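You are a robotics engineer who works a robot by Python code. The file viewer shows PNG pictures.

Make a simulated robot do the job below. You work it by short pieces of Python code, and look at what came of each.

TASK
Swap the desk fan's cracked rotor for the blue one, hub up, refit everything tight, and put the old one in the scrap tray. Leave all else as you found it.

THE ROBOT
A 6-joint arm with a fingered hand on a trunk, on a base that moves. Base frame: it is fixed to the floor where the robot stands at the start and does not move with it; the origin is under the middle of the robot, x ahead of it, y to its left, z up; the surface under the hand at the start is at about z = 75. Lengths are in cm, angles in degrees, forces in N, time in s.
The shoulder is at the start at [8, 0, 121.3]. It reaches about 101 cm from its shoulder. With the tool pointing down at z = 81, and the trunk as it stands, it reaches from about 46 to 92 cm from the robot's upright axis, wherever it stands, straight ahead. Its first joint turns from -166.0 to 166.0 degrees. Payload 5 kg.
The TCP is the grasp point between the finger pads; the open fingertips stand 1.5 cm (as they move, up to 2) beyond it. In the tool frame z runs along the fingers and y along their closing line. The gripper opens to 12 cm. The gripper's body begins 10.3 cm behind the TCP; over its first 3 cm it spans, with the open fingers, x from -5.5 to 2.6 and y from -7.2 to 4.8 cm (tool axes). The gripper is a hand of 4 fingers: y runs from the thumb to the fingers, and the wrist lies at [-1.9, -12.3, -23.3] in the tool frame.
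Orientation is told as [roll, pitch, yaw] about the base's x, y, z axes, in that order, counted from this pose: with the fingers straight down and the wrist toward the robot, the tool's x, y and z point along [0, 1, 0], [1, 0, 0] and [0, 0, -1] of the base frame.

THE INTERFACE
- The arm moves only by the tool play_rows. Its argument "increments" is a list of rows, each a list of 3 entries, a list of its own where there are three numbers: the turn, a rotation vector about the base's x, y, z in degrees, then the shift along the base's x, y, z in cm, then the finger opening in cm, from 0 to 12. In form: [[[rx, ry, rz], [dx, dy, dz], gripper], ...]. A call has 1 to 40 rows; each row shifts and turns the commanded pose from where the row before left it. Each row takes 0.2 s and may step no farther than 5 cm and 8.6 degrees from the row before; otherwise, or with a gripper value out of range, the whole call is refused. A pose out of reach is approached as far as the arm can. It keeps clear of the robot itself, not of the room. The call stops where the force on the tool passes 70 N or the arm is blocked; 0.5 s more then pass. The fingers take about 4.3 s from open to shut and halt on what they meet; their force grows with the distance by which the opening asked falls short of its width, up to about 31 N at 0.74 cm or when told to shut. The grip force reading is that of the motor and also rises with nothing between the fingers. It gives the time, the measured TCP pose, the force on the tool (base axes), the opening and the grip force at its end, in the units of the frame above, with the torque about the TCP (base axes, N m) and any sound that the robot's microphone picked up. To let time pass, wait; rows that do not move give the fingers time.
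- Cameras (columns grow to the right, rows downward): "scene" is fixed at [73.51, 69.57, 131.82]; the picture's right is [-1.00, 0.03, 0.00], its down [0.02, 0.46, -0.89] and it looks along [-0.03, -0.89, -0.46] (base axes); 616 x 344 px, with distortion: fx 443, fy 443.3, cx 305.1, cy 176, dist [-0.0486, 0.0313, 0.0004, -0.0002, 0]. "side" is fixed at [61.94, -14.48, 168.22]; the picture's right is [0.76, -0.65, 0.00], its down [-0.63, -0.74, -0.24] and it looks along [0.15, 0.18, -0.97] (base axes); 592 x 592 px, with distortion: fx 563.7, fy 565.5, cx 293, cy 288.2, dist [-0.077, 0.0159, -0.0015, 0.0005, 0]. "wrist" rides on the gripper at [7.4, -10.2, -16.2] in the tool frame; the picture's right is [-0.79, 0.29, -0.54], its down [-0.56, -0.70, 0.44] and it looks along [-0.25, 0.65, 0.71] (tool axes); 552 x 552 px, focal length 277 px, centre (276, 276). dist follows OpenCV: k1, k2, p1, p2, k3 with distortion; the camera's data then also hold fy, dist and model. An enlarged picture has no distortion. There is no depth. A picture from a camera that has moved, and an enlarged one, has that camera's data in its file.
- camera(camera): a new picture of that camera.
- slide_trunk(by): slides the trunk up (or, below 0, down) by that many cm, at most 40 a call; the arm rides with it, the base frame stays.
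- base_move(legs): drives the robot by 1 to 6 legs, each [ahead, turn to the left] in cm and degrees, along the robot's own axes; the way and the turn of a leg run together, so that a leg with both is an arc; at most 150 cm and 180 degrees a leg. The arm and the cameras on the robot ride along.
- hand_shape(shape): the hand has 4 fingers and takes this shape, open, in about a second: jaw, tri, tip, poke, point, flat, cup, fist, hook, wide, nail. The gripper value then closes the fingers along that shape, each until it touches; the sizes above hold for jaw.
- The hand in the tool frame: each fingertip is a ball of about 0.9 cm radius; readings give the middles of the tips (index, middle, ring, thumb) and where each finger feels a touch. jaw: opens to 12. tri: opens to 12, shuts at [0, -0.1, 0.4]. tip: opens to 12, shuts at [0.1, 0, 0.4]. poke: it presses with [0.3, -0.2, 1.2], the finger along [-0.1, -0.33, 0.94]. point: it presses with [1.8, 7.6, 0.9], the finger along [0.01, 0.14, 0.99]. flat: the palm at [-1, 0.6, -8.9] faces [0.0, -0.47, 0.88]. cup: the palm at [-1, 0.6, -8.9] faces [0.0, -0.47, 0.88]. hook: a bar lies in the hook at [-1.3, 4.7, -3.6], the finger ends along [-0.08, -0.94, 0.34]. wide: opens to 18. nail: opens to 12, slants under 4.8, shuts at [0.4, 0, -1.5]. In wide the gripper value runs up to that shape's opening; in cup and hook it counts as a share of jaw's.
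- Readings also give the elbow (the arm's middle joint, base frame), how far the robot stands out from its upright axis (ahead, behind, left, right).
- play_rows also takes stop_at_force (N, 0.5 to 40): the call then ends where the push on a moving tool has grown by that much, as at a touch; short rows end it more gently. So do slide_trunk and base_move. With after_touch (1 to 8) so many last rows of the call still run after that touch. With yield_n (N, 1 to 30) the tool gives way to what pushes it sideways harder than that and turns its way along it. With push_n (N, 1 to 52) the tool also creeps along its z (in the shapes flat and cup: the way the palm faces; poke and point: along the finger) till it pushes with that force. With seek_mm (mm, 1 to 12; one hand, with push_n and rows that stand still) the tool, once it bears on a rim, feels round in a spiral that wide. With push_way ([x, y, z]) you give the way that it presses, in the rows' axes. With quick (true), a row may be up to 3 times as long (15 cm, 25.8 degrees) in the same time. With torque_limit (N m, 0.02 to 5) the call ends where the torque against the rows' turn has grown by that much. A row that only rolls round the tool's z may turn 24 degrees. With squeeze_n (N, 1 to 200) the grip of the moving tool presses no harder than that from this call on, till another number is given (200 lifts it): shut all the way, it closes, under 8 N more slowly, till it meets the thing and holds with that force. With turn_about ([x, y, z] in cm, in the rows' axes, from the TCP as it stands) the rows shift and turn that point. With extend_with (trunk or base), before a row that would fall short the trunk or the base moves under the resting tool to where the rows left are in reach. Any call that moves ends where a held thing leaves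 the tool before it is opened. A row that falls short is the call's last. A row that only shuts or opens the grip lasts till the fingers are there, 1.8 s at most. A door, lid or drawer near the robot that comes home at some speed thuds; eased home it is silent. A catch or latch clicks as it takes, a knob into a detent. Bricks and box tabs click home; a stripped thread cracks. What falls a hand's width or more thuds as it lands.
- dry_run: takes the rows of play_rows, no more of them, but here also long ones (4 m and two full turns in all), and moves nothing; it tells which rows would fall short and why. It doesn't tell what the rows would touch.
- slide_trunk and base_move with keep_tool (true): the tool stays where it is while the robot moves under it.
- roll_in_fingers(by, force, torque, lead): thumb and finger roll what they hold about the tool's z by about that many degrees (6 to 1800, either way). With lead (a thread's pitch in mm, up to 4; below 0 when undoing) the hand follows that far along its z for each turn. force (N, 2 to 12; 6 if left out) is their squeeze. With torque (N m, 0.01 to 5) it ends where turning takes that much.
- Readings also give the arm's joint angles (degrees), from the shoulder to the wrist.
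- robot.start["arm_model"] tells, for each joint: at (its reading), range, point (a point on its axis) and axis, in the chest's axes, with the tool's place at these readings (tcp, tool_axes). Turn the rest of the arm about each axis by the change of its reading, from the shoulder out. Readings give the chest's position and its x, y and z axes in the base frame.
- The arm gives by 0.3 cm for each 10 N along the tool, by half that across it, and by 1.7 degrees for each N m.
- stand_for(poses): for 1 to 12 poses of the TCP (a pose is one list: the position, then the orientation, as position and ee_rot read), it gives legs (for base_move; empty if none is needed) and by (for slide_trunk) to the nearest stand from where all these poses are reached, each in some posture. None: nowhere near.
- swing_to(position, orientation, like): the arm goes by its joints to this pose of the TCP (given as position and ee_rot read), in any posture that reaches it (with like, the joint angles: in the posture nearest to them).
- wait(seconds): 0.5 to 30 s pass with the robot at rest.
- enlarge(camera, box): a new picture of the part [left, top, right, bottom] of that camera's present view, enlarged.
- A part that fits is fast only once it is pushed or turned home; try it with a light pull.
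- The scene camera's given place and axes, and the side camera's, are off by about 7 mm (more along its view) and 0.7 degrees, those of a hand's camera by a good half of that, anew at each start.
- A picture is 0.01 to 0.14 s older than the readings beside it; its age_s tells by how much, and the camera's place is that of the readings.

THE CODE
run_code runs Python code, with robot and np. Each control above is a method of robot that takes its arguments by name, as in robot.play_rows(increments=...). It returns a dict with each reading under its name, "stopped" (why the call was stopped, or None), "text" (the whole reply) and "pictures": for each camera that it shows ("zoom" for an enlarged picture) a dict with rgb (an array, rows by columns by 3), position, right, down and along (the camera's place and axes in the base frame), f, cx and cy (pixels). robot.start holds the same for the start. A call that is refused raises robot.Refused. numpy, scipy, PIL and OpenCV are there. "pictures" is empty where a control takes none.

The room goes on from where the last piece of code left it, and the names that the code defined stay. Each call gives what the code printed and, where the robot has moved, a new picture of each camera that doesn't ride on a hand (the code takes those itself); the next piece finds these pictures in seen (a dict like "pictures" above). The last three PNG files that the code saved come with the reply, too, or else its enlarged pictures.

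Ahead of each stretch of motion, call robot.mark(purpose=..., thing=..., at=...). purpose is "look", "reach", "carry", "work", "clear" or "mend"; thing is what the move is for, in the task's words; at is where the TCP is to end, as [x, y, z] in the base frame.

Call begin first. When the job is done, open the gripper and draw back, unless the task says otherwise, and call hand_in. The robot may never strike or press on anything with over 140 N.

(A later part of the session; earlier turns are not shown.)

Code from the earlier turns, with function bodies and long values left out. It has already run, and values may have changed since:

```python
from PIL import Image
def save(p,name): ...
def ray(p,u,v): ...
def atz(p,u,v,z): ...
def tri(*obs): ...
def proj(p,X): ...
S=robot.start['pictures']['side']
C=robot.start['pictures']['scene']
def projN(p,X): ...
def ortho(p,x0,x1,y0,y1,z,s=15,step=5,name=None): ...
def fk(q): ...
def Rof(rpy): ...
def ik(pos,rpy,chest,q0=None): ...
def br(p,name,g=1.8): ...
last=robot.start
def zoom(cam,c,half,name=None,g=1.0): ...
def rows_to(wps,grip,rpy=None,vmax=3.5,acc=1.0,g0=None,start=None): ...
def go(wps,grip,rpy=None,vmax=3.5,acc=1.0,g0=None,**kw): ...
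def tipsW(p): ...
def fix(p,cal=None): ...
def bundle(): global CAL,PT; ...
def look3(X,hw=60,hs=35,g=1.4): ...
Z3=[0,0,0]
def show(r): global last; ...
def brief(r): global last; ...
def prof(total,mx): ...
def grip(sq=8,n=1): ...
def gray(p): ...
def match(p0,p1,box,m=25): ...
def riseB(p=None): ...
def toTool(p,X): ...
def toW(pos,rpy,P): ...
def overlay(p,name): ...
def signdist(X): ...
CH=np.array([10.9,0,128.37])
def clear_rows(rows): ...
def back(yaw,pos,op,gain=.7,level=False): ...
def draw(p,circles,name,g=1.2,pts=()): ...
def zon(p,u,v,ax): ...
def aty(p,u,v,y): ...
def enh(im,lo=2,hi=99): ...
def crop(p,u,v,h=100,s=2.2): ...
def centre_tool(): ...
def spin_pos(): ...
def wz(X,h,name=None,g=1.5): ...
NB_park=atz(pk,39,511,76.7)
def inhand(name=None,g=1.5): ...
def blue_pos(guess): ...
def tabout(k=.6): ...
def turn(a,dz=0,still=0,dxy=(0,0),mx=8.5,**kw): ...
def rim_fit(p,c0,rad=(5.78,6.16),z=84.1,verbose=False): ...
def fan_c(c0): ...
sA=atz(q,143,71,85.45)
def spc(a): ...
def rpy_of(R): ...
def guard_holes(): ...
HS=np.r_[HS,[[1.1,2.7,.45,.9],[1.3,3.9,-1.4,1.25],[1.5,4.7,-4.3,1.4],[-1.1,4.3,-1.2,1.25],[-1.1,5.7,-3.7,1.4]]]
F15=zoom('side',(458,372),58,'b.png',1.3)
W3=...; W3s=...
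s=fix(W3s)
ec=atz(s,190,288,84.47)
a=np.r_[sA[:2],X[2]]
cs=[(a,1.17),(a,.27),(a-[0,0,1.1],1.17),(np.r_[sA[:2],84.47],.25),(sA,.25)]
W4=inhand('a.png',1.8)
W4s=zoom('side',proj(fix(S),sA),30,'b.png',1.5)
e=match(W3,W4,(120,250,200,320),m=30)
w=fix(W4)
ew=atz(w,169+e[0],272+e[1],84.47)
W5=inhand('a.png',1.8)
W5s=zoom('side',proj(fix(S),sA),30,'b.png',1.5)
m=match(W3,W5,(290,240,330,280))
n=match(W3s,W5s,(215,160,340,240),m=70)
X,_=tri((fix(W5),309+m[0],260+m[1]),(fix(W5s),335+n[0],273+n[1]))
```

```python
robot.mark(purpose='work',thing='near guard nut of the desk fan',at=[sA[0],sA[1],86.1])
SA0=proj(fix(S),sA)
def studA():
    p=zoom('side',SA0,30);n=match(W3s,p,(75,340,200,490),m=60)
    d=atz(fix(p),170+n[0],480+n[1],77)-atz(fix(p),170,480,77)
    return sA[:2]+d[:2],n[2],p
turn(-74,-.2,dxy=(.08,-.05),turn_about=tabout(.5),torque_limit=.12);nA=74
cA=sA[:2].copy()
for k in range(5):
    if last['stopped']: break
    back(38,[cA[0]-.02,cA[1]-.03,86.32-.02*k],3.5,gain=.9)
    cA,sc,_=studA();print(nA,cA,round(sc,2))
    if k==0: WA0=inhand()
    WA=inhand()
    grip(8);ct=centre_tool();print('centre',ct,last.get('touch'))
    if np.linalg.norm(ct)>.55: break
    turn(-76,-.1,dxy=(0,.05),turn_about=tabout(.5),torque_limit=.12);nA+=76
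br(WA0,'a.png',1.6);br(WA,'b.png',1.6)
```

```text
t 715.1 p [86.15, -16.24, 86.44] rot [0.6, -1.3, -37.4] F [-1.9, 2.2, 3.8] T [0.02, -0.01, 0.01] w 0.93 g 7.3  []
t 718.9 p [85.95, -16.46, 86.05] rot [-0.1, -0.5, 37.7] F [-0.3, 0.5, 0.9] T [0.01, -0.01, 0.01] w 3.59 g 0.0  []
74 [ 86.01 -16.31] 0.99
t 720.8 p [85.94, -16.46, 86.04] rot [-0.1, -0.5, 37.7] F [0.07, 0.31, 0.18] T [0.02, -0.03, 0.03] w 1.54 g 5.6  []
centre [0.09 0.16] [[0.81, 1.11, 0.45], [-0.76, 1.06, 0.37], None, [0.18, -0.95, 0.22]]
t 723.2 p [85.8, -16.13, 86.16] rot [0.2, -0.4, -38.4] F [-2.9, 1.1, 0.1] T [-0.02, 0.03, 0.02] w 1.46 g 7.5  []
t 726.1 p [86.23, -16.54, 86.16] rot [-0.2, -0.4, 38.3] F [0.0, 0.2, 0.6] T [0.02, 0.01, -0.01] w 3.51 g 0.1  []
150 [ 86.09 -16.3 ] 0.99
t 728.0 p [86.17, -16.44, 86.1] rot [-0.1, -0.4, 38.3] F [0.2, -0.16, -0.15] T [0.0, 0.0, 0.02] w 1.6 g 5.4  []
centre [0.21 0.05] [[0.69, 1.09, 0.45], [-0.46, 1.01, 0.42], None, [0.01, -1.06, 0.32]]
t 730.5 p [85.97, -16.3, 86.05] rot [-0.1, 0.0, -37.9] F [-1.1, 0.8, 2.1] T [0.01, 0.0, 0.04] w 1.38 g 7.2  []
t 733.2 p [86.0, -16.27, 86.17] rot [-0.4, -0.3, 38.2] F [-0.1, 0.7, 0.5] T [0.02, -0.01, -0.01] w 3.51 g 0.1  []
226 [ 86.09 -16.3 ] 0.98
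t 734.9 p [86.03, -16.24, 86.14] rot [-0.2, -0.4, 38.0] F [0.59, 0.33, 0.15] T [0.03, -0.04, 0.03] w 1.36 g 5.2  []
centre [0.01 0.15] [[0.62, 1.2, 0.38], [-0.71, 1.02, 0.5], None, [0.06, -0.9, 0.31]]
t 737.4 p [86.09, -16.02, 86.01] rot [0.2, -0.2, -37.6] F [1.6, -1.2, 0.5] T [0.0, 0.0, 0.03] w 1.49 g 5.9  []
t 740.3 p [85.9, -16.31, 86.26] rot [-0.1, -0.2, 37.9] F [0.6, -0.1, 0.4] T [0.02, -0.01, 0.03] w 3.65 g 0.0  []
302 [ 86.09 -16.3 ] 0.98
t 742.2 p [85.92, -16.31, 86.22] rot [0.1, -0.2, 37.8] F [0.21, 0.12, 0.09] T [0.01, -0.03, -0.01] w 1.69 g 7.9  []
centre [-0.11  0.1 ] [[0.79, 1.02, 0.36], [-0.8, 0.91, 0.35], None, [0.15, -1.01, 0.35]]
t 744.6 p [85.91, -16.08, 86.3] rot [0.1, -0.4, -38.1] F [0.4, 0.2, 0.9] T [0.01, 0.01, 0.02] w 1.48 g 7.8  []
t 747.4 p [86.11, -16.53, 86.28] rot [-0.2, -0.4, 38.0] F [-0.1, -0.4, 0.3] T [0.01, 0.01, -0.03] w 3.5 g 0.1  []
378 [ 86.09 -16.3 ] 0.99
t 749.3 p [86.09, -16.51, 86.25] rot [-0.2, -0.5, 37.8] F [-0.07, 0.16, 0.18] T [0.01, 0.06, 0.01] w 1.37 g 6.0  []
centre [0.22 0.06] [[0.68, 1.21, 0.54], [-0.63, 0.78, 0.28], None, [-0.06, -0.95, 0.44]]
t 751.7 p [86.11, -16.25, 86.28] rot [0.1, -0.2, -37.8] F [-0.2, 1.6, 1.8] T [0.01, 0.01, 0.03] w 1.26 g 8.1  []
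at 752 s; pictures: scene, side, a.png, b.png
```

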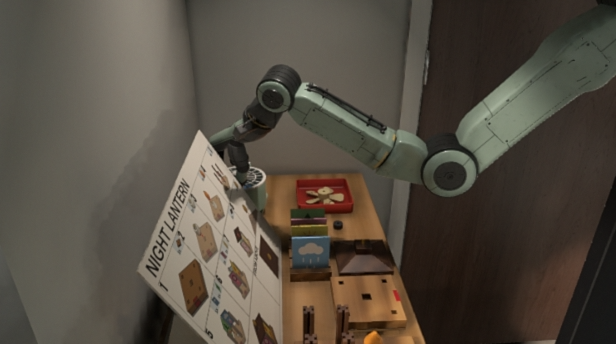

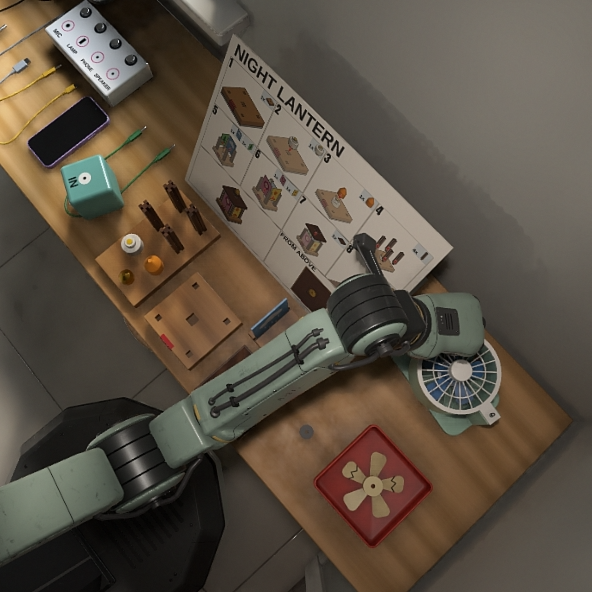

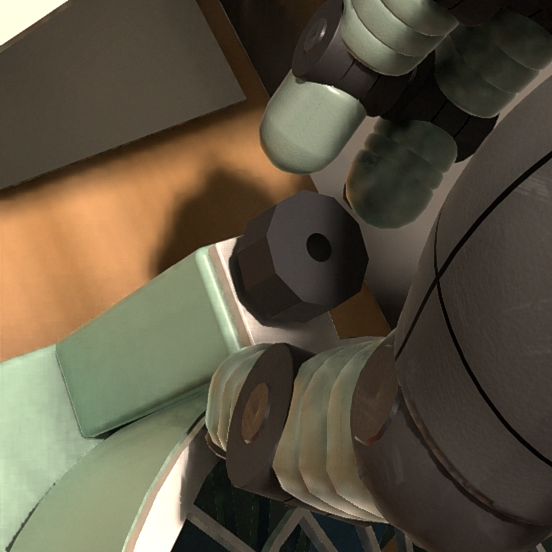

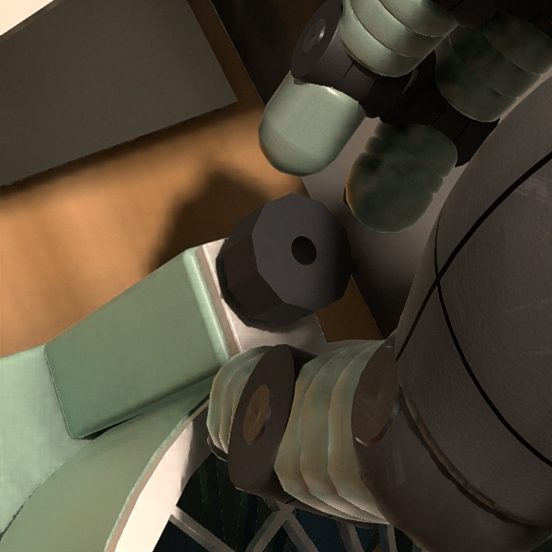

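```python
for k in range(11):
    fin=nA>940
    back(38,[cA[0]-.02,cA[1]-.03,max(86.2-.02*k,86.1)],3.5,gain=.9)
    cA,sc,_=studA();print(nA,cA,round(sc,2))
    grip(14 if fin else 8,2 if fin else 1);ct=centre_tool();print('centre',ct,last.get('touch'))
    WA=inhand()
    if np.linalg.norm(ct)>.55: break
    turn(-76,-.06,dxy=(0,.05),mx=6 if fin else 8.5,still=2 if fin else 0,turn_about=tabout(.5),torque_limit=.12);nA+=38-last['ee_rot'][2]
    if last['stopped'] or last['wrist_torque'][2]>.085: break
print(nA,last.get('touch'),last['fingertips'])
WB=inhand();br(WA,'a.png',1.6);br(WB,'b.png',1.6)
```

```text
t 754.4 p [86.11, -16.38, 86.05] rot [-0.3, -0.5, 37.9] F [0.8, 0.4, 0.0] T [-0.01, -0.02, -0.04] w 3.55 g 0.1  []
454 [ 86.22 -16.28] 0.98
t 756.1 p [86.19, -16.23, 86.06] rot [-0.1, -0.5, 37.7] F [0.88, 0.53, 0.2] T [0.01, -0.01, -0.02] w 1.44 g 7.7  []
centre [0.1  0.13] [[0.65, 1.15, 0.38], [-0.7, 1.02, 0.51], None, [0.24, -0.92, 0.31]]
t 758.5 p [86.04, -16.12, 86.14] rot [0.4, -0.4, -38.3] F [4.4, 2.6, 0.0] T [-0.01, -0.01, 0.02] w 1.37 g 8.5  []
t 762.1 p [86.03, -16.4, 86.08] rot [-0.4, -0.1, 38.3] F [-0.7, -0.7, 0.1] T [-0.01, -0.02, 0.01] w 3.49 g 0.1  []
530.3 [ 86.16 -16.27] 0.98
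t 763.8 p [86.13, -16.22, 86.01] rot [-0.3, -0.2, 38.1] F [1.3, 0.78, 0.12] T [0.03, -0.04, 0.01] w 1.59 g 8.2  []
centre [-0.07  0.09] [[0.79, 0.91, 0.53], [-0.77, 0.86, 0.49], None, [-0.08, -0.99, 0.34]]
t 766.3 p [86.24, -16.08, 86.06] rot [-0.2, -0.3, -37.9] F [1.3, -0.3, 1.9] T [0.04, -0.03, 0.02] w 1.46 g 5.7  []
t 769.1 p [86.32, -16.66, 86.03] rot [-0.6, 0.0, 38.6] F [0.1, 0.1, 0.1] T [0.01, 0.02, 0.01] w 3.53 g 0.1  []
606.1999999999999 [ 86.14 -16.27] 0.99
t 771.4 p [86.19, -16.58, 86.01] rot [-0.5, 0.1, 38.3] F [-0.12, 0.49, -0.02] T [0.01, 0.03, -0.02] w 1.76 g 5.7  []
centre [0.29 0.11] [[0.55, 1.32, 0.33], [-0.63, 0.86, 0.43], None, [-0.12, -0.91, 0.27]]
t 773.9 p [86.13, -16.2, 85.97] rot [-0.3, 0.0, -37.8] F [0.4, 0.6, 0.2] T [0.02, -0.02, 0.01] w 1.36 g 8.1  []
t 777.3 p [85.83, -16.38, 85.92] rot [-0.4, 0.2, 38.0] F [0.0, 0.2, 0.3] T [0.0, 0.01, -0.02] w 3.45 g 0.0  []
681.9999999999999 [ 86.23 -16.27] 0.95
t 779.2 p [86.07, -16.27, 85.96] rot [-0.4, 0.1, 38.0] F [0.96, 0.66, -0.06] T [0.02, -0.02, 0.0] w 1.37 g 8.3  []
centre [-0.12  0.25] [[0.64, 1.2, 0.53], [-0.81, 1.2, 0.41], None, [0.01, -0.76, 0.34]]
t 781.6 p [86.21, -16.05, 85.89] rot [-0.5, -0.1, -38.3] F [1.9, 4.0, 1.0] T [0.02, -0.06, 0.01] w 1.35 g 8.2  []
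t 785.0 p [86.05, -16.38, 86.15] rot [-0.5, 0.1, 38.6] F [0.4, 1.2, 0.3] T [0.02, 0.04, -0.01] w 3.48 g 0.2  []
758.2999999999998 [ 86.22 -16.27] 0.96
t 786.7 p [86.03, -16.23, 86.03] rot [-0.4, 0.1, 38.6] F [0.3, 0.21, 0.0] T [-0.02, 0.0, 0.03] w 1.8 g 5.8  []
centre [-0.02  0.19] [[0.72, 1.12, 0.4], [-0.82, 1.12, 0.48], None, [-0.28, -0.92, 0.32]]
t 789.2 p [86.06, -16.03, 86.15] rot [-0.1, -0.1, -37.7] F [3.5, 3.8, 0.8] T [0.04, -0.05, 0.05] w 1.53 g 7.8  []
t 792.8 p [86.23, -16.54, 86.08] rot [-0.4, 0.0, 38.0] F [0.4, -0.5, 0.8] T [-0.02, -0.02, 0.01] w 3.39 g 0.0  []
833.9999999999999 [ 86.21 -16.31] 0.98
t 795.2 p [86.1, -16.27, 85.95] rot [-0.2, 0.0, 38.0] F [0.76, 0.79, 0.19] T [0.04, -0.01, 0.04] w 1.33 g 7.3  []
centre [0.05 0.1 ] [[0.74, 0.96, 0.51], [-0.55, 1.12, 0.5], None, [-0.06, -0.89, 0.31]]
t 797.7 p [86.21, -16.31, 85.98] rot [-0.4, 0.3, -38.2] F [-0.2, 2.6, 0.4] T [-0.02, -0.04, 0.0] w 1.18 g 7.6  []
t 801.1 p [86.05, -16.15, 85.93] rot [-0.3, -0.1, 38.1] F [-0.7, -0.5, -0.2] T [0.0, 0.03, 0.01] w 3.46 g 0.1  []
910.1999999999999 [ 86.18 -16.33] 0.96
t 802.8 p [86.01, -16.18, 85.94] rot [-0.3, -0.1, 38.1] F [-0.13, 0.03, 0.29] T [0.0, 0.01, 0.04] w 1.2 g 6.1  []
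centre [-0.1   0.14] [[0.64, 0.99, 0.56], [-0.84, 1.11, 0.54], None, [0.06, -0.89, 0.46]]
t 805.2 p [86.31, -16.05, 85.88] rot [-0.3, 0.1, -37.9] F [2.8, 1.0, 0.3] T [-0.03, 0.0, 0.0] w 1.38 g 8.3  []
t 808.2 p [86.09, -16.36, 86.13] rot [-0.6, -0.1, 38.5] F [0.3, -0.3, 0.7] T [-0.01, 0.0, 0.02] w 3.5 g 0.1  []
986.0999999999999 [ 86.26 -16.33] 0.98
t 810.1 p [86.1, -16.39, 86.1] rot [-0.4, -0.2, 38.4] F [1.1, -0.02, 0.12] T [0.03, -0.05, 0.02] w 1.52 g 13.9  []
centre [0.09 0.19] [[0.77, 1.04, 0.48], [-0.91, 1.05, 0.48], None, [0.02, -0.94, 0.3]]
t 813.4 p [86.02, -16.02, 86.13] rot [-0.1, -0.4, -37.8] F [2.65, 0.73, 0.43] T [-0.01, -0.04, 0.0] w 1.52 g 13.5  []
t 816.2 p [86.36, -16.54, 86.16] rot [-0.3, 0.1, 38.3] F [-0.8, -0.2, -0.6] T [0.03, 0.01, 0.0] w 3.64 g 0.1  []
1061.8999999999999 [ 86.2  -16.32] 0.99
t 818.3 p [86.38, -16.51, 86.12] rot [-0.2, 0.0, 37.9] F [0.65, 0.1, 0.02] T [0.0, -0.02, -0.03] w 1.58 g 10.2  []
centre [0.2  0.03] [[0.8, 1.01, 0.48], [-0.52, 0.95, 0.45], None, [0.0, -0.99, 0.39]]
t 822.0 p [86.1, -16.44, 86.04] rot [-0.4, 0.0, -38.2] F [-0.05, -0.59, -0.05] T [-0.03, -0.05, 0.03] w 1.42 g 10.2  []
t 824.8 p [86.09, -16.42, 86.06] rot [-0.3, 0.1, 38.1] F [0.5, -0.6, 0.7] T [-0.02, 0.04, 0.0] w 3.62 g 0.0  []
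1138.1 [ 86.16 -16.47] 0.99
t 826.9 p [86.12, -16.38, 86.04] rot [-0.3, 0.1, 38.1] F [1.29, 0.47, -0.02] T [0.04, -0.06, 0.0] w 1.33 g 14.5  []
centre [-0.07  0.08] [[0.6, 0.83, 0.42], [-0.79, 0.99, 0.51], None, [0.07, -0.94, 0.28]]
t 830.3 p [86.22, -16.46, 86.11] rot [-0.4, -0.1, -22.7] F [0.6, 0.6, 0.3] T [0.02, -0.02, 0.11] w 1.32 g 14.3 STOP stopped in row 12: the torque grew by the amount asked; the commanded  []
1198.8 [[0.55, 0.93, 0.45], [-0.84, 0.88, 0.53], None, [-0.11, -0.99, 0.29]] [[1.19, 1.16, 0.38], [-1.18, 1.45, 0.51], [-3.36, -0.48, -7.85], [-0.16, -1.82, 0.35]]
at 830 s; pictures: scene, side, a.png, b.png
```

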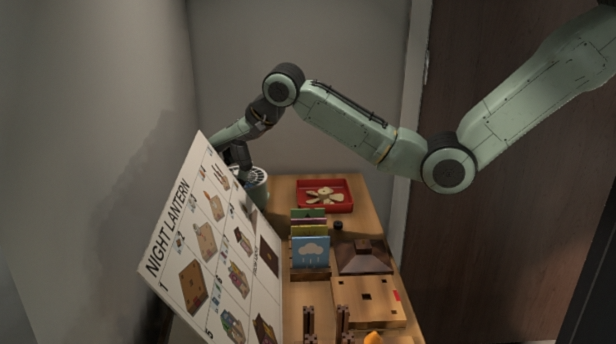

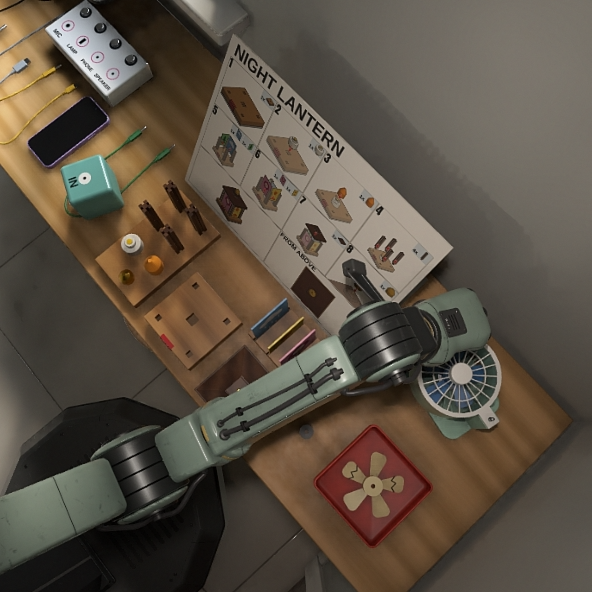

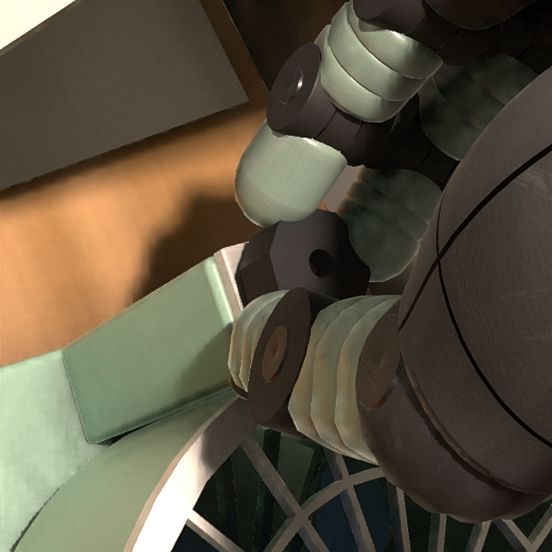

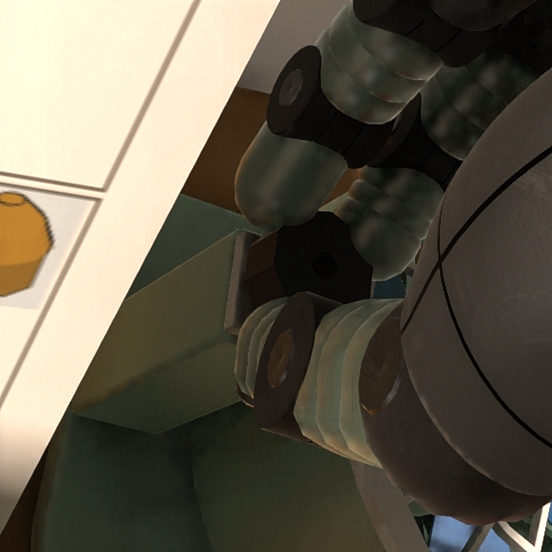

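```python
G1=zoom('side',(463,377),58)
brief(robot.play_rows(increments=[[[0,0,-2.5],[0,0,-.03],0]]*6+[[Z3,Z3,0]]*2,squeeze_n=17,turn_about=tabout(.8),torque_limit=.1));print(last.get('touch'),last['fingertips']);print([k for k in last])
WC=inhand();G2=zoom('side',(463,377),58,'b.png',1.2)
Image.fromarray(np.hstack([crop(WB,325,265,h=75,s=3.5),crop(WC,325,265,h=75,s=3.5)])).save('a.png');print(match(G1,G2,(400,470,500,540)))
```

```text
t 832.3 p [86.29, -16.48, 86.02] rot [-0.2, -0.3, -37.9] F [1.48, -0.68, 4.0] T [0.0, -0.02, 0.14] w 1.25 g 16.8  []
[[0.62, 0.86, 0.37], [-0.83, 1.04, 0.55], None, [-0.18, -1.06, 0.3]] [[1.16, 1.01, 0.35], [-1.11, 1.51, 0.49], [-3.36, -0.48, -7.85], [-0.13, -1.8, 0.31]]
['stopped', 'text', 't', 'position', 'ee_rot', 'ft_force', 'mean force', 'wrist_torque', 'width', 'grasp_force', 'shape', 'fingertips', 'touch', 'joint angles', 'elbow', "joints allow a turn about the tool's z of", 'trunk travel left (down, up)', 'robot x, y, heading', 'stands out', 'chest position', 'chest axes', 'pictures']
[-12.77  11.28   0.98]
at 832 s; pictures: scene, side, b.png, a.png
```

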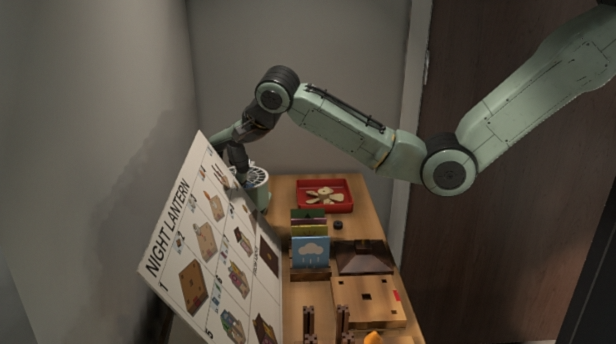

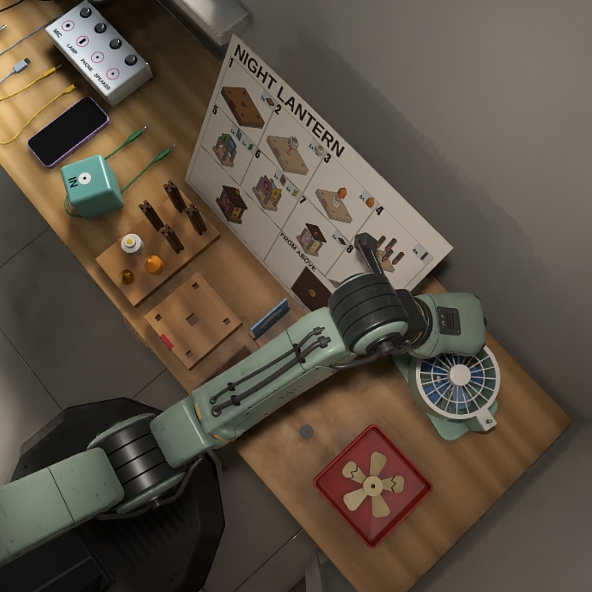

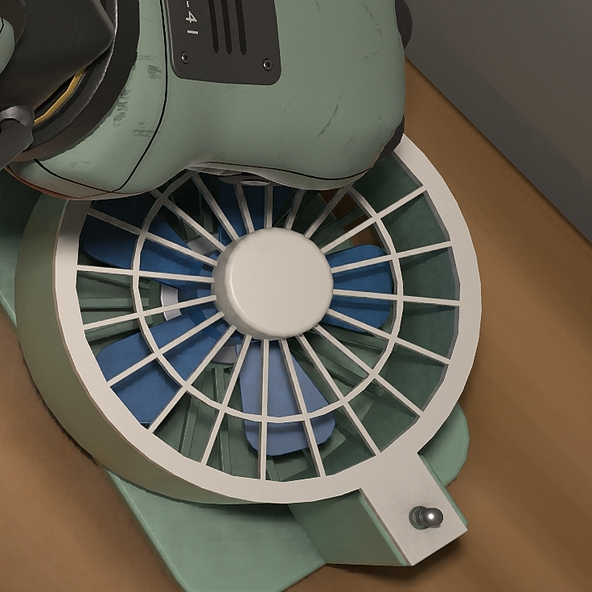

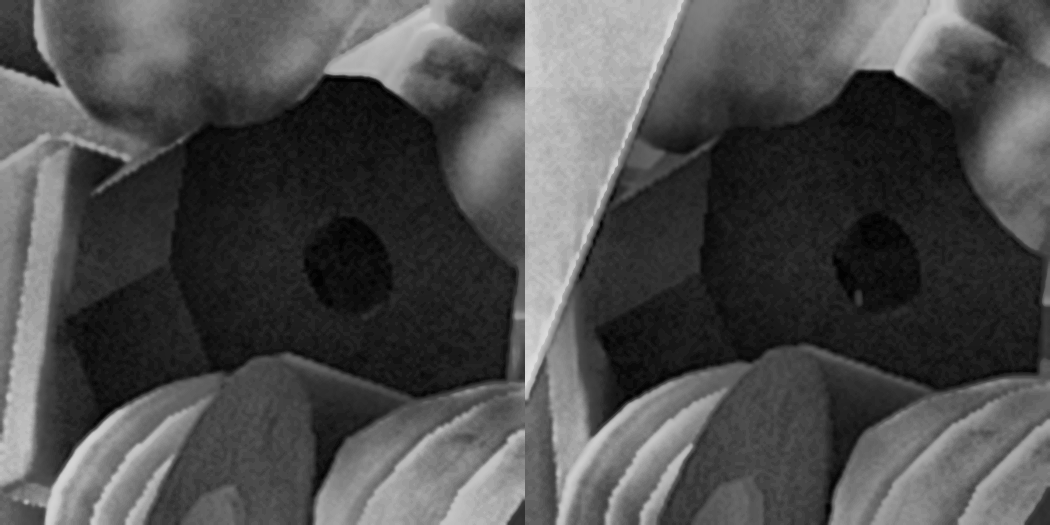

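```python
back(20,[cA[0]+.02,cA[1]-.08,86.2],3.5,gain=.9)
grip(18,2);ct=centre_tool();print('centre',ct,last.get('touch'))
WB=inhand();G1=zoom('side',(463,377),58)
if np.linalg.norm(ct)<.45:
    brief(robot.play_rows(increments=[[[0,0,-3],[0,0.01,-.12],0]]*3+[[[0,0,-3],[0,.01,-.02],0]]*6+[[Z3,Z3,0]]*2,turn_about=tabout(.8),torque_limit=.22));print(last.get('touch'),last['fingertips'])
WC=inhand();G2=zoom('side',(463,377),58,'b.png',1.2);br(G1,'c.png',1.2)
Image.fromarray(np.hstack([crop(WB,310,265,h=100,s=3),crop(WC,310,265,h=100,s=3)])).save('a.png')
```

```text
t 835.3 p [86.32, -16.36, 85.92] rot [-0.5, -0.2, 20.4] F [0.2, -0.3, -0.1] T [-0.01, -0.01, -0.01] w 3.58 g 0.1  []
t 837.6 p [86.21, -16.35, 86.07] rot [-0.5, -0.2, 20.1] F [0.2, 0.23, 0.02] T [0.0, -0.01, 0.0] w 1.26 g 12.6  []
centre [-0.25 -0.15] [[0.59, 0.44, 0.51], [-0.73, 0.87, 0.38], None, [0.02, -1.25, 0.27]]
t 841.4 p [86.41, -16.17, 85.87] rot [-0.3, -0.2, -6.9] F [-0.1, 3.56, 3.76] T [0.02, -0.01, 0.1] w 1.16 g 17.9  []
[[0.56, 0.22, 0.35], [-0.93, 0.81, 0.43], None, [-0.23, -1.1, 0.25]] [[1.14, 0.52, 0.29], [-1.18, 1.33, 0.48], [-3.31, -0.54, -7.82], [0.06, -1.79, 0.28]]
at 841 s; pictures: scene, side, b.png, c.png, a.png
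```

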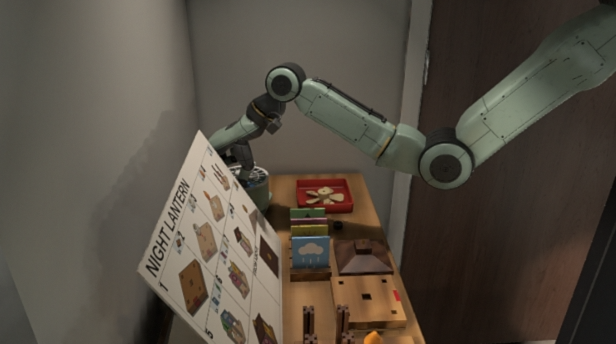

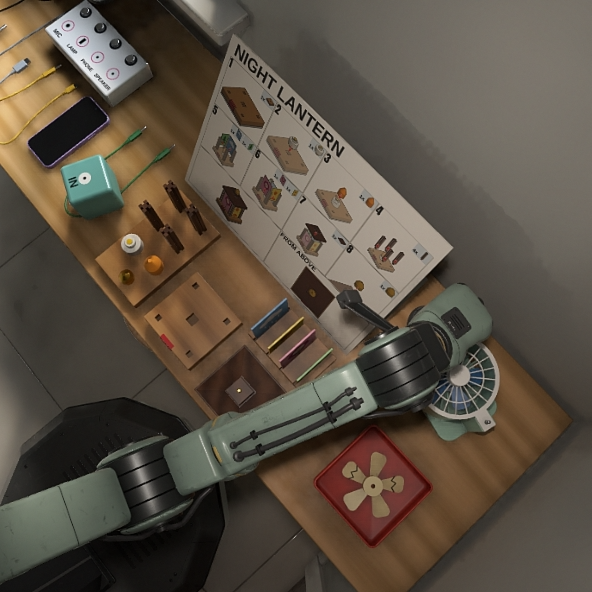

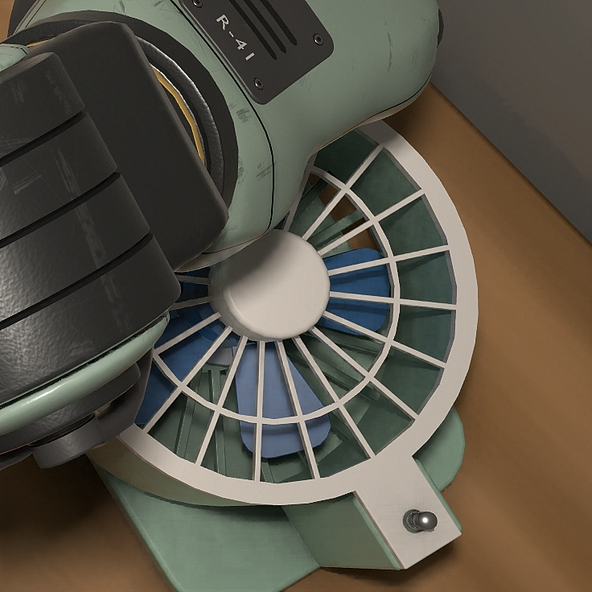

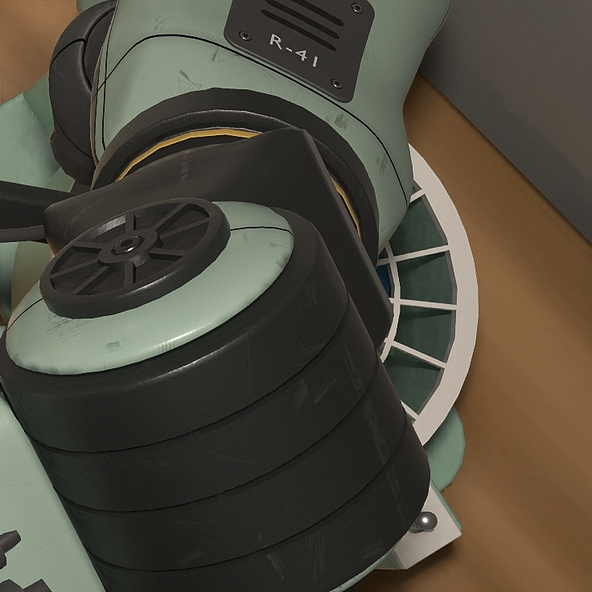

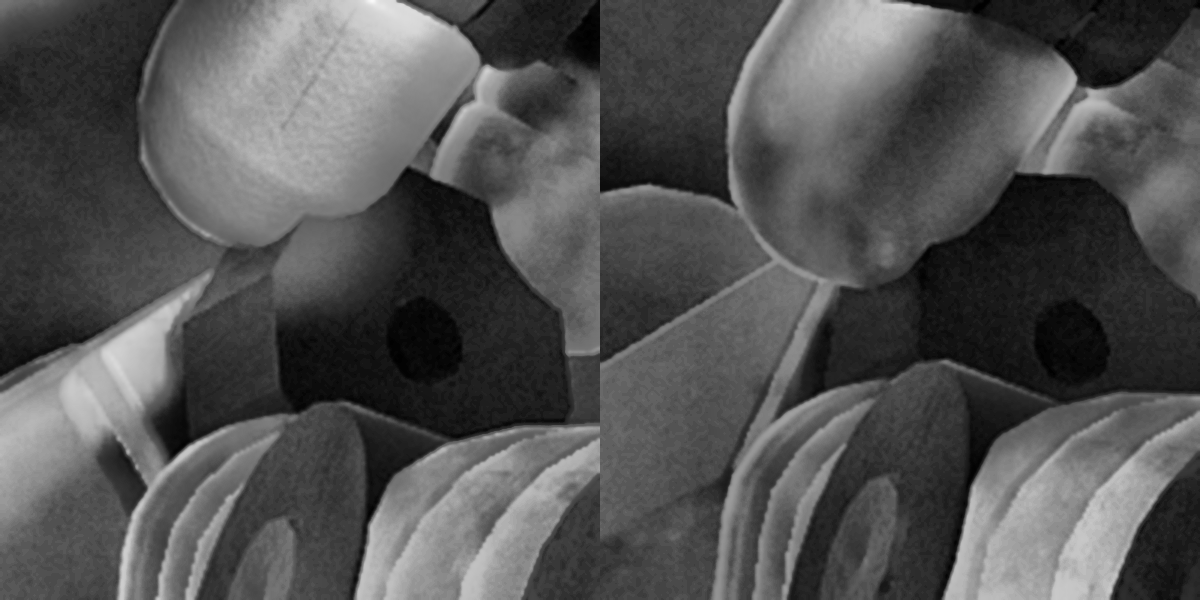

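```python
q=fix(G2);sB2=atz(q,428,520,85.45);mk=match(F15,G2,(330,330,440,470),m=60);print(sB2,atz(fix(WC),185+1072/3-200,165+340/3,86.0))
robot.mark(purpose='mend',thing='near guard nut of the desk fan',at=[86.05,-16.6,86.1])
back(30,[86.02,-16.68,86.15],3.5,gain=1)
WD=inhand('a.png',1.7);print(last['fingertips'])
```

```text
[ 83.17 -32.12  85.45] [ 86.12 -16.69  86.  ]
t 844.6 p [85.84, -16.98, 86.09] rot [-0.5, 0.0, 30.1] F [-0.8, 0.4, -0.7] T [-0.03, -0.02, 0.01] w 3.54 g 0.1  []
[[1.23, 2.56, 0.52], [-1.18, 2.73, 0.53], [-3.3, -0.83, -6.62], [-0.04, -2.79, 0.38]]
at 845 s; pictures: scene, side, a.png
```

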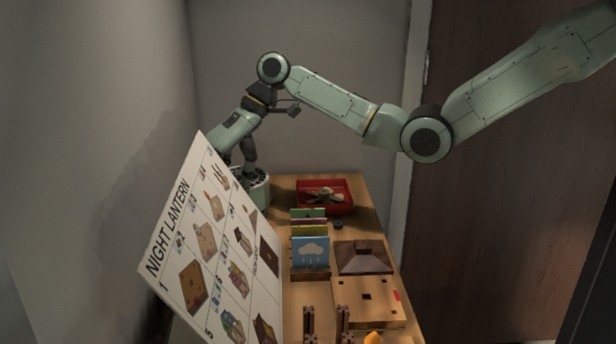

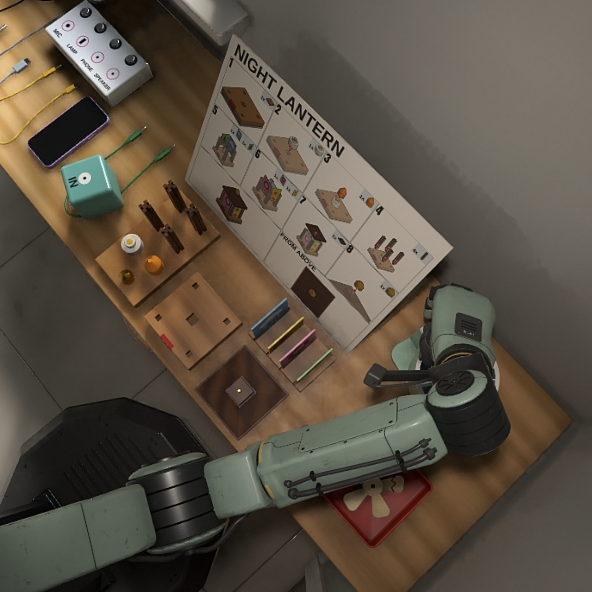

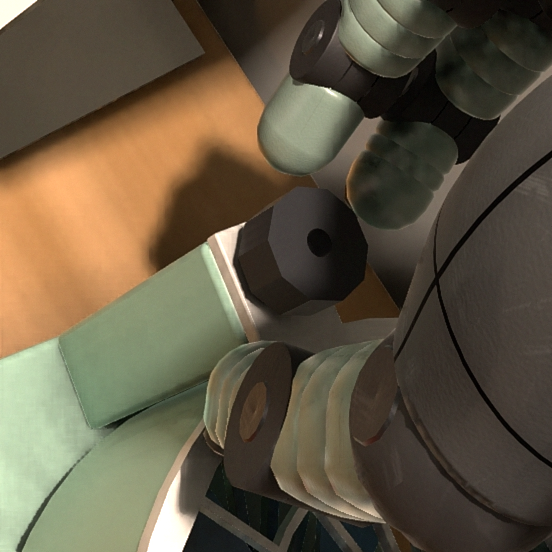

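```python
X=atz(fix(WD),319,241,86.0);tl=toTool(WD,X);print(X,tl)
d=Rof(last['ee_rot'])@np.array([tl[0]-.1,tl[1]-.15,0]);print(d)
robot.mark(purpose='work',thing='near guard nut of the desk fan',at=[86.05,-16.7,86.1])
brief(robot.play_rows(increments=[[Z3,[float(d[0]),float(d[1]),0],3.0],[Z3,Z3,0],[Z3,Z3,0],[Z3,Z3,0]],squeeze_n=17));ct=centre_tool();print('centre',ct,last.get('touch'))
WB=inhand()
if np.linalg.norm(ct)<.45:
    brief(robot.play_rows(increments=[[[0,0,-3],[0,0.0,-.1],0]]*3+[[[0,0,-3],[0,.0,-.02],0]]*5+[[Z3,Z3,0]]*2,turn_about=tabout(.8),torque_limit=.21));print(last.get('touch'),last['fingertips'])
WC=inhand()
Image.fromarray(np.hstack([crop(WB,310,265,h=100,s=3),crop(WC,310,265,h=100,s=3)])).save('a.png')
```

```text
[ 86.22 -16.68  86.  ] [0.07 0.48 0.09]
[0.3  0.14 0.  ]
t 847.0 p [86.14, -16.76, 85.91] rot [-0.4, 0.1, 30.0] F [-0.11, 0.23, -0.21] T [0.01, -0.06, -0.05] w 1.39 g 17.7  []
centre [ 0.05 -0.02] [[0.77, 0.77, 0.53], [-0.54, 0.95, 0.41], None, [-0.02, -1.16, 0.25]]
t 850.3 p [86.18, -16.58, 85.78] rot [-0.6, -0.3, 6.6] F [-2.81, 2.33, 3.89] T [0.04, 0.03, 0.2] w 1.21 g 17.5  []
[[0.8, 0.84, 0.43], [-0.69, 0.89, 0.38], None, [-0.13, -1.19, 0.25]] [[1.09, 1.11, 0.41], [-1.16, 1.4, 0.37], [-3.29, -0.49, -7.79], [-0.25, -1.86, 0.26]]
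at 850 s; pictures: scene, side, a.png
```

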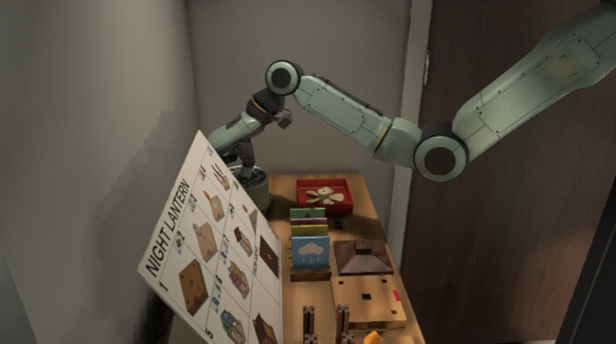

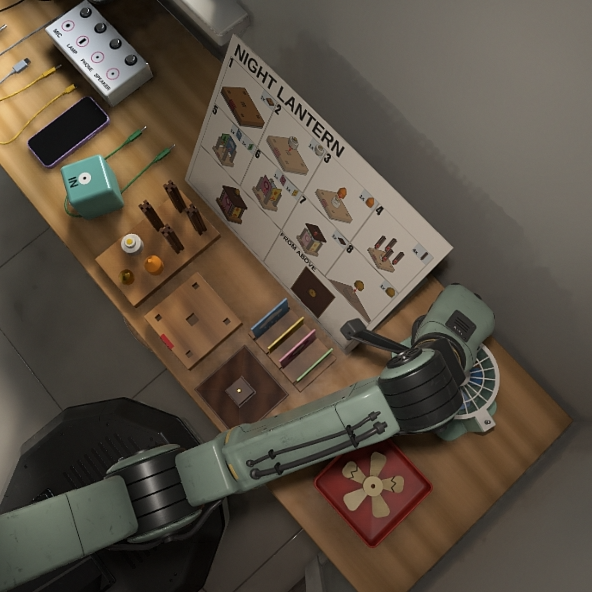

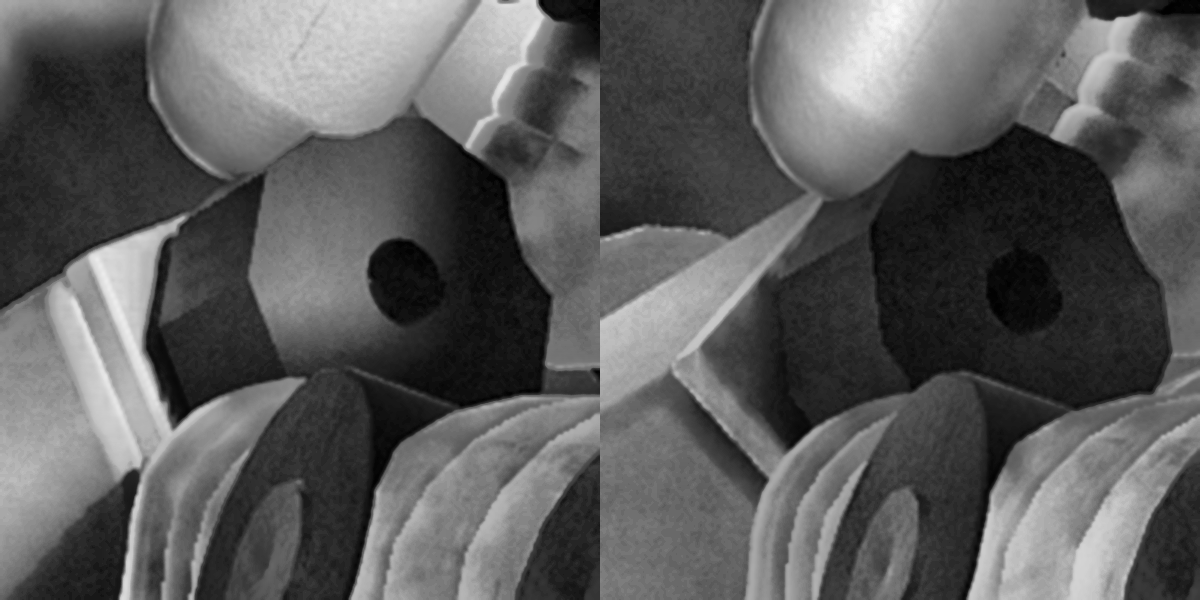

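```python
robot.mark(purpose='clear',thing='near guard nut of the desk fan',at=[86,-16.8,88.3])
brief(robot.play_rows(increments=[[Z3,Z3,3.5]]))
robot.mark(purpose='reach',thing='far guard nut of the desk fan',at=[NB_park[0],NB_park[1],76.7])
R_=rows_to([[85.6,-16.8,88],[78,-17,88],[65,-16.2,83.5],[NB_park[0],NB_park[1],80],[NB_park[0],NB_park[1],77.9]],3.5,[0,-1,14],vmax=3.4);print(clear_rows(R_))
brief(robot.play_rows(increments=R_))
X1=wz(NB_park,50,'a.png',2.0)
F16=zoom('side',(458,374),60,'b.png',1.3)
F17=zoom('scene',proj(fix(C),[83.2,-32.1,86]),25,'c.png',1.3)
```

```text
t 852.7 p [86.18, -16.59, 85.79] rot [-0.5, -0.4, 6.9] F [-0.07, 0.23, 0.33] T [0.01, 0.01, -0.02] w 3.52 g 0.1  []
[ 2.88  2.7   2.71  2.98  4.43  6.1   7.82  9.4  10.6  10.91 10.18  9.77]
t 855.5 p [62.38, -16.15, 77.6] rot [0.1, -0.7, 13.0] F [-0.6, -0.1, 0.3] T [-0.03, 0.03, -0.01] w 3.52 g 0.0  []
at 856 s; pictures: scene, side, a.png, b.png, c.png
```

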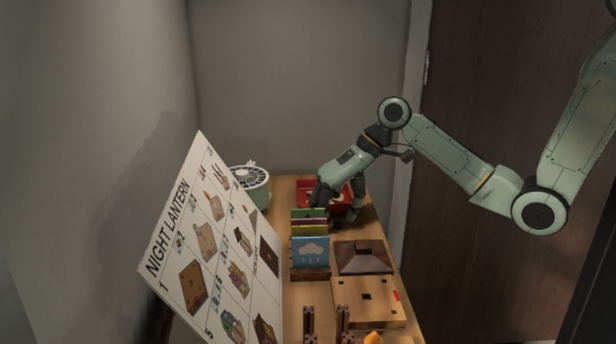

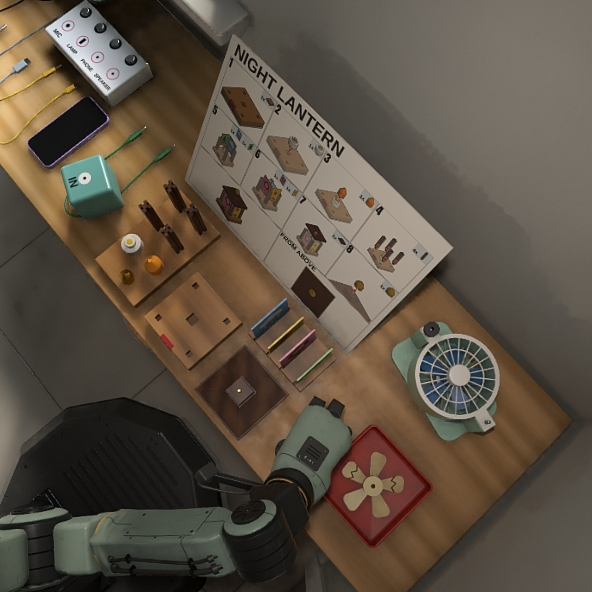

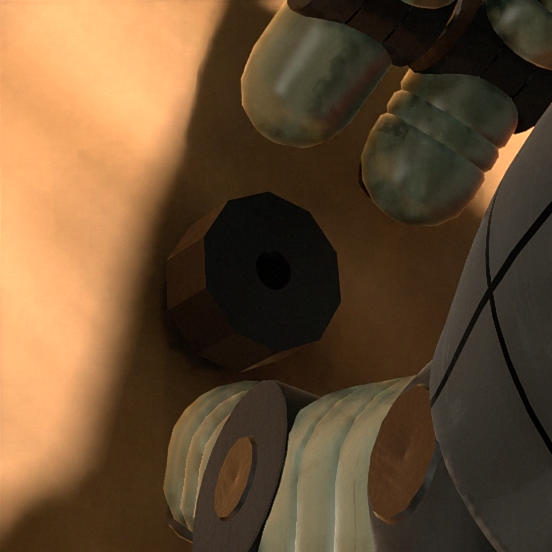

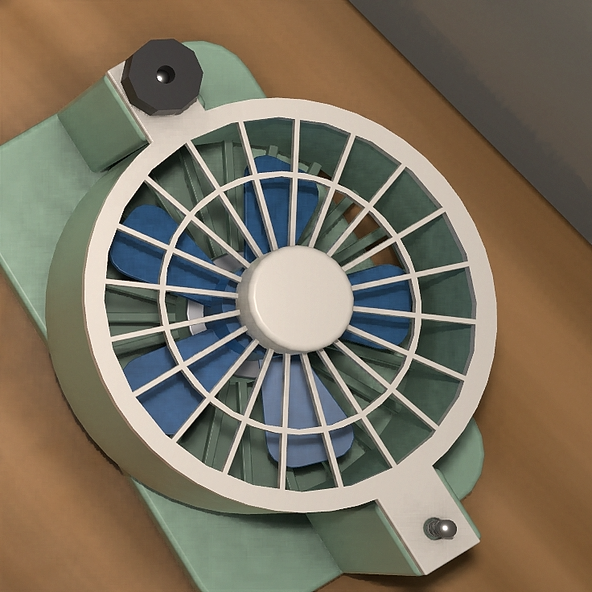

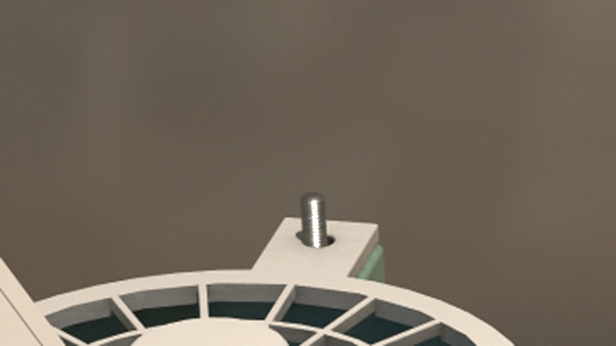

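```python
sB,e=tri((fix(F16),448,528),(fix(F17),312.5,198));nAp=atz(fix(F16),166,74,86.0);print(sB,e,nAp,np.linalg.norm((sB-nAp)[:2]))
X=atz(fix(X1),274,270,76.68);tl=toTool(X1,X);print(X,tl)
d=Rof(last['ee_rot'])@np.array([tl[0],tl[1]-.1,0])
brief(robot.play_rows(increments=[[Z3,[d[0]/2,d[1]/2,-.3],3.2]]*2+[[Z3,[0,0,-.1],3.2]]*3,stop_at_force=3))
grip(7,2);print(last.get('touch'),centre_tool(),last['fingertips'])
robot.mark(purpose='carry',thing='far guard nut of the desk fan',at=[sB[0],sB[1],86.3])
ct=centre_tool()
for yaw in (14,-80,-94):
    Xh=toW([sB[0],sB[1],86.1],[0,0,yaw],HS[:,:3]);dd=signdist(Xh)-HS[:,3];print(yaw,dd.min().round(1),(Xh[:,1]-HS[:,3]).min().round(1),(Xh[:,0]+HS[:,3]).max().round(1),ik(np.array([sB[0],sB[1],86.1]),[0,0,yaw],CH,[20,40,0,70,10,-80,-20])[:2])
if last.get('touch') and sum(x is not None for x in last['touch'])==3:
    off=Rof([0,-1,14])@np.r_[ct*.5,0]
    R_=rows_to([[62.7,-16.2,80],[68,-20.5,86],[79,-29.5,88.8],[sB[0]-off[0],sB[1]-off[1],87.8]],0,[.1,-.7,14],vmax=3.2)
    brief(robot.play_rows(increments=R_));print(last.get('touch'),centre_tool())
    X3=inhand('a.png',1.8);X3s=zoom('side',proj(fix(S),sB),30,'c.png',1.5);X3c=zoom('scene',proj(fix(C),[83.2,-32.1,86]),25,'b.png',1.6)
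```

```text
[ 83.16 -32.13  85.42] [0.0027463644620833905, 0.0027463644620776724] [ 86.18 -16.8   86.  ] 15.626009108758767
[ 62.53 -15.91  76.68] [0.2  0.19 0.92]
t 856.9 p [62.46, -15.98, 76.79] rot [0.1, -0.7, 13.0] F [0.2, 0.4, -0.3] T [-0.02, 0.01, -0.03] w 3.06 g 0.0  []
t 858.6 p [62.46, -15.99, 76.8] rot [0.1, -0.8, 13.0] F [-0.06, 0.24, 0.12] T [-0.01, -0.01, 0.02] w 1.19 g 5.3  []
[[0.61, 0.94, 0.55], [-0.66, 0.77, 0.5], None, [0.17, -1.1, 0.4]] [ 0.06 -0.01] [[1.25, 1.39, 0.5], [-1.12, 1.4, 0.31], [-3.34, -0.83, -7.25], [-0.05, -1.85, 0.44]]
14 17.5 -42.5 90.4 (array([ 35.  ,  44.1 ,   0.  ,  65.18,  27.18, -83.73, -45.79]), np.float64(3.395826066085162e-14))
-80 7.3 -39.3 91.1 (array([ 18.68,  42.58,   0.  ,  68.1 , -31.88, -90.68,  55.16]), np.float64(2.944214845223659e-14))
-94 9.0 -39.1 93.9 (array([ 17.34,  47.17,   0.  ,  59.2 , -36.03, -95.27,  69.64]), np.float64(4.917240416189657e-14))
t 861.6 p [83.28, -32.14, 87.72] rot [0.1, -0.5, 14.3] F [0.3, 0.4, 0.7] T [-0.03, -0.02, -0.01] w 1.19 g 7.1  []
[[0.58, 1.0, 0.46], [-0.73, 0.8, 0.42], None, [0.15, -1.08, 0.42]] [ 0.   -0.02]
at 862 s; pictures: scene, side, a.png, c.png, b.png
```

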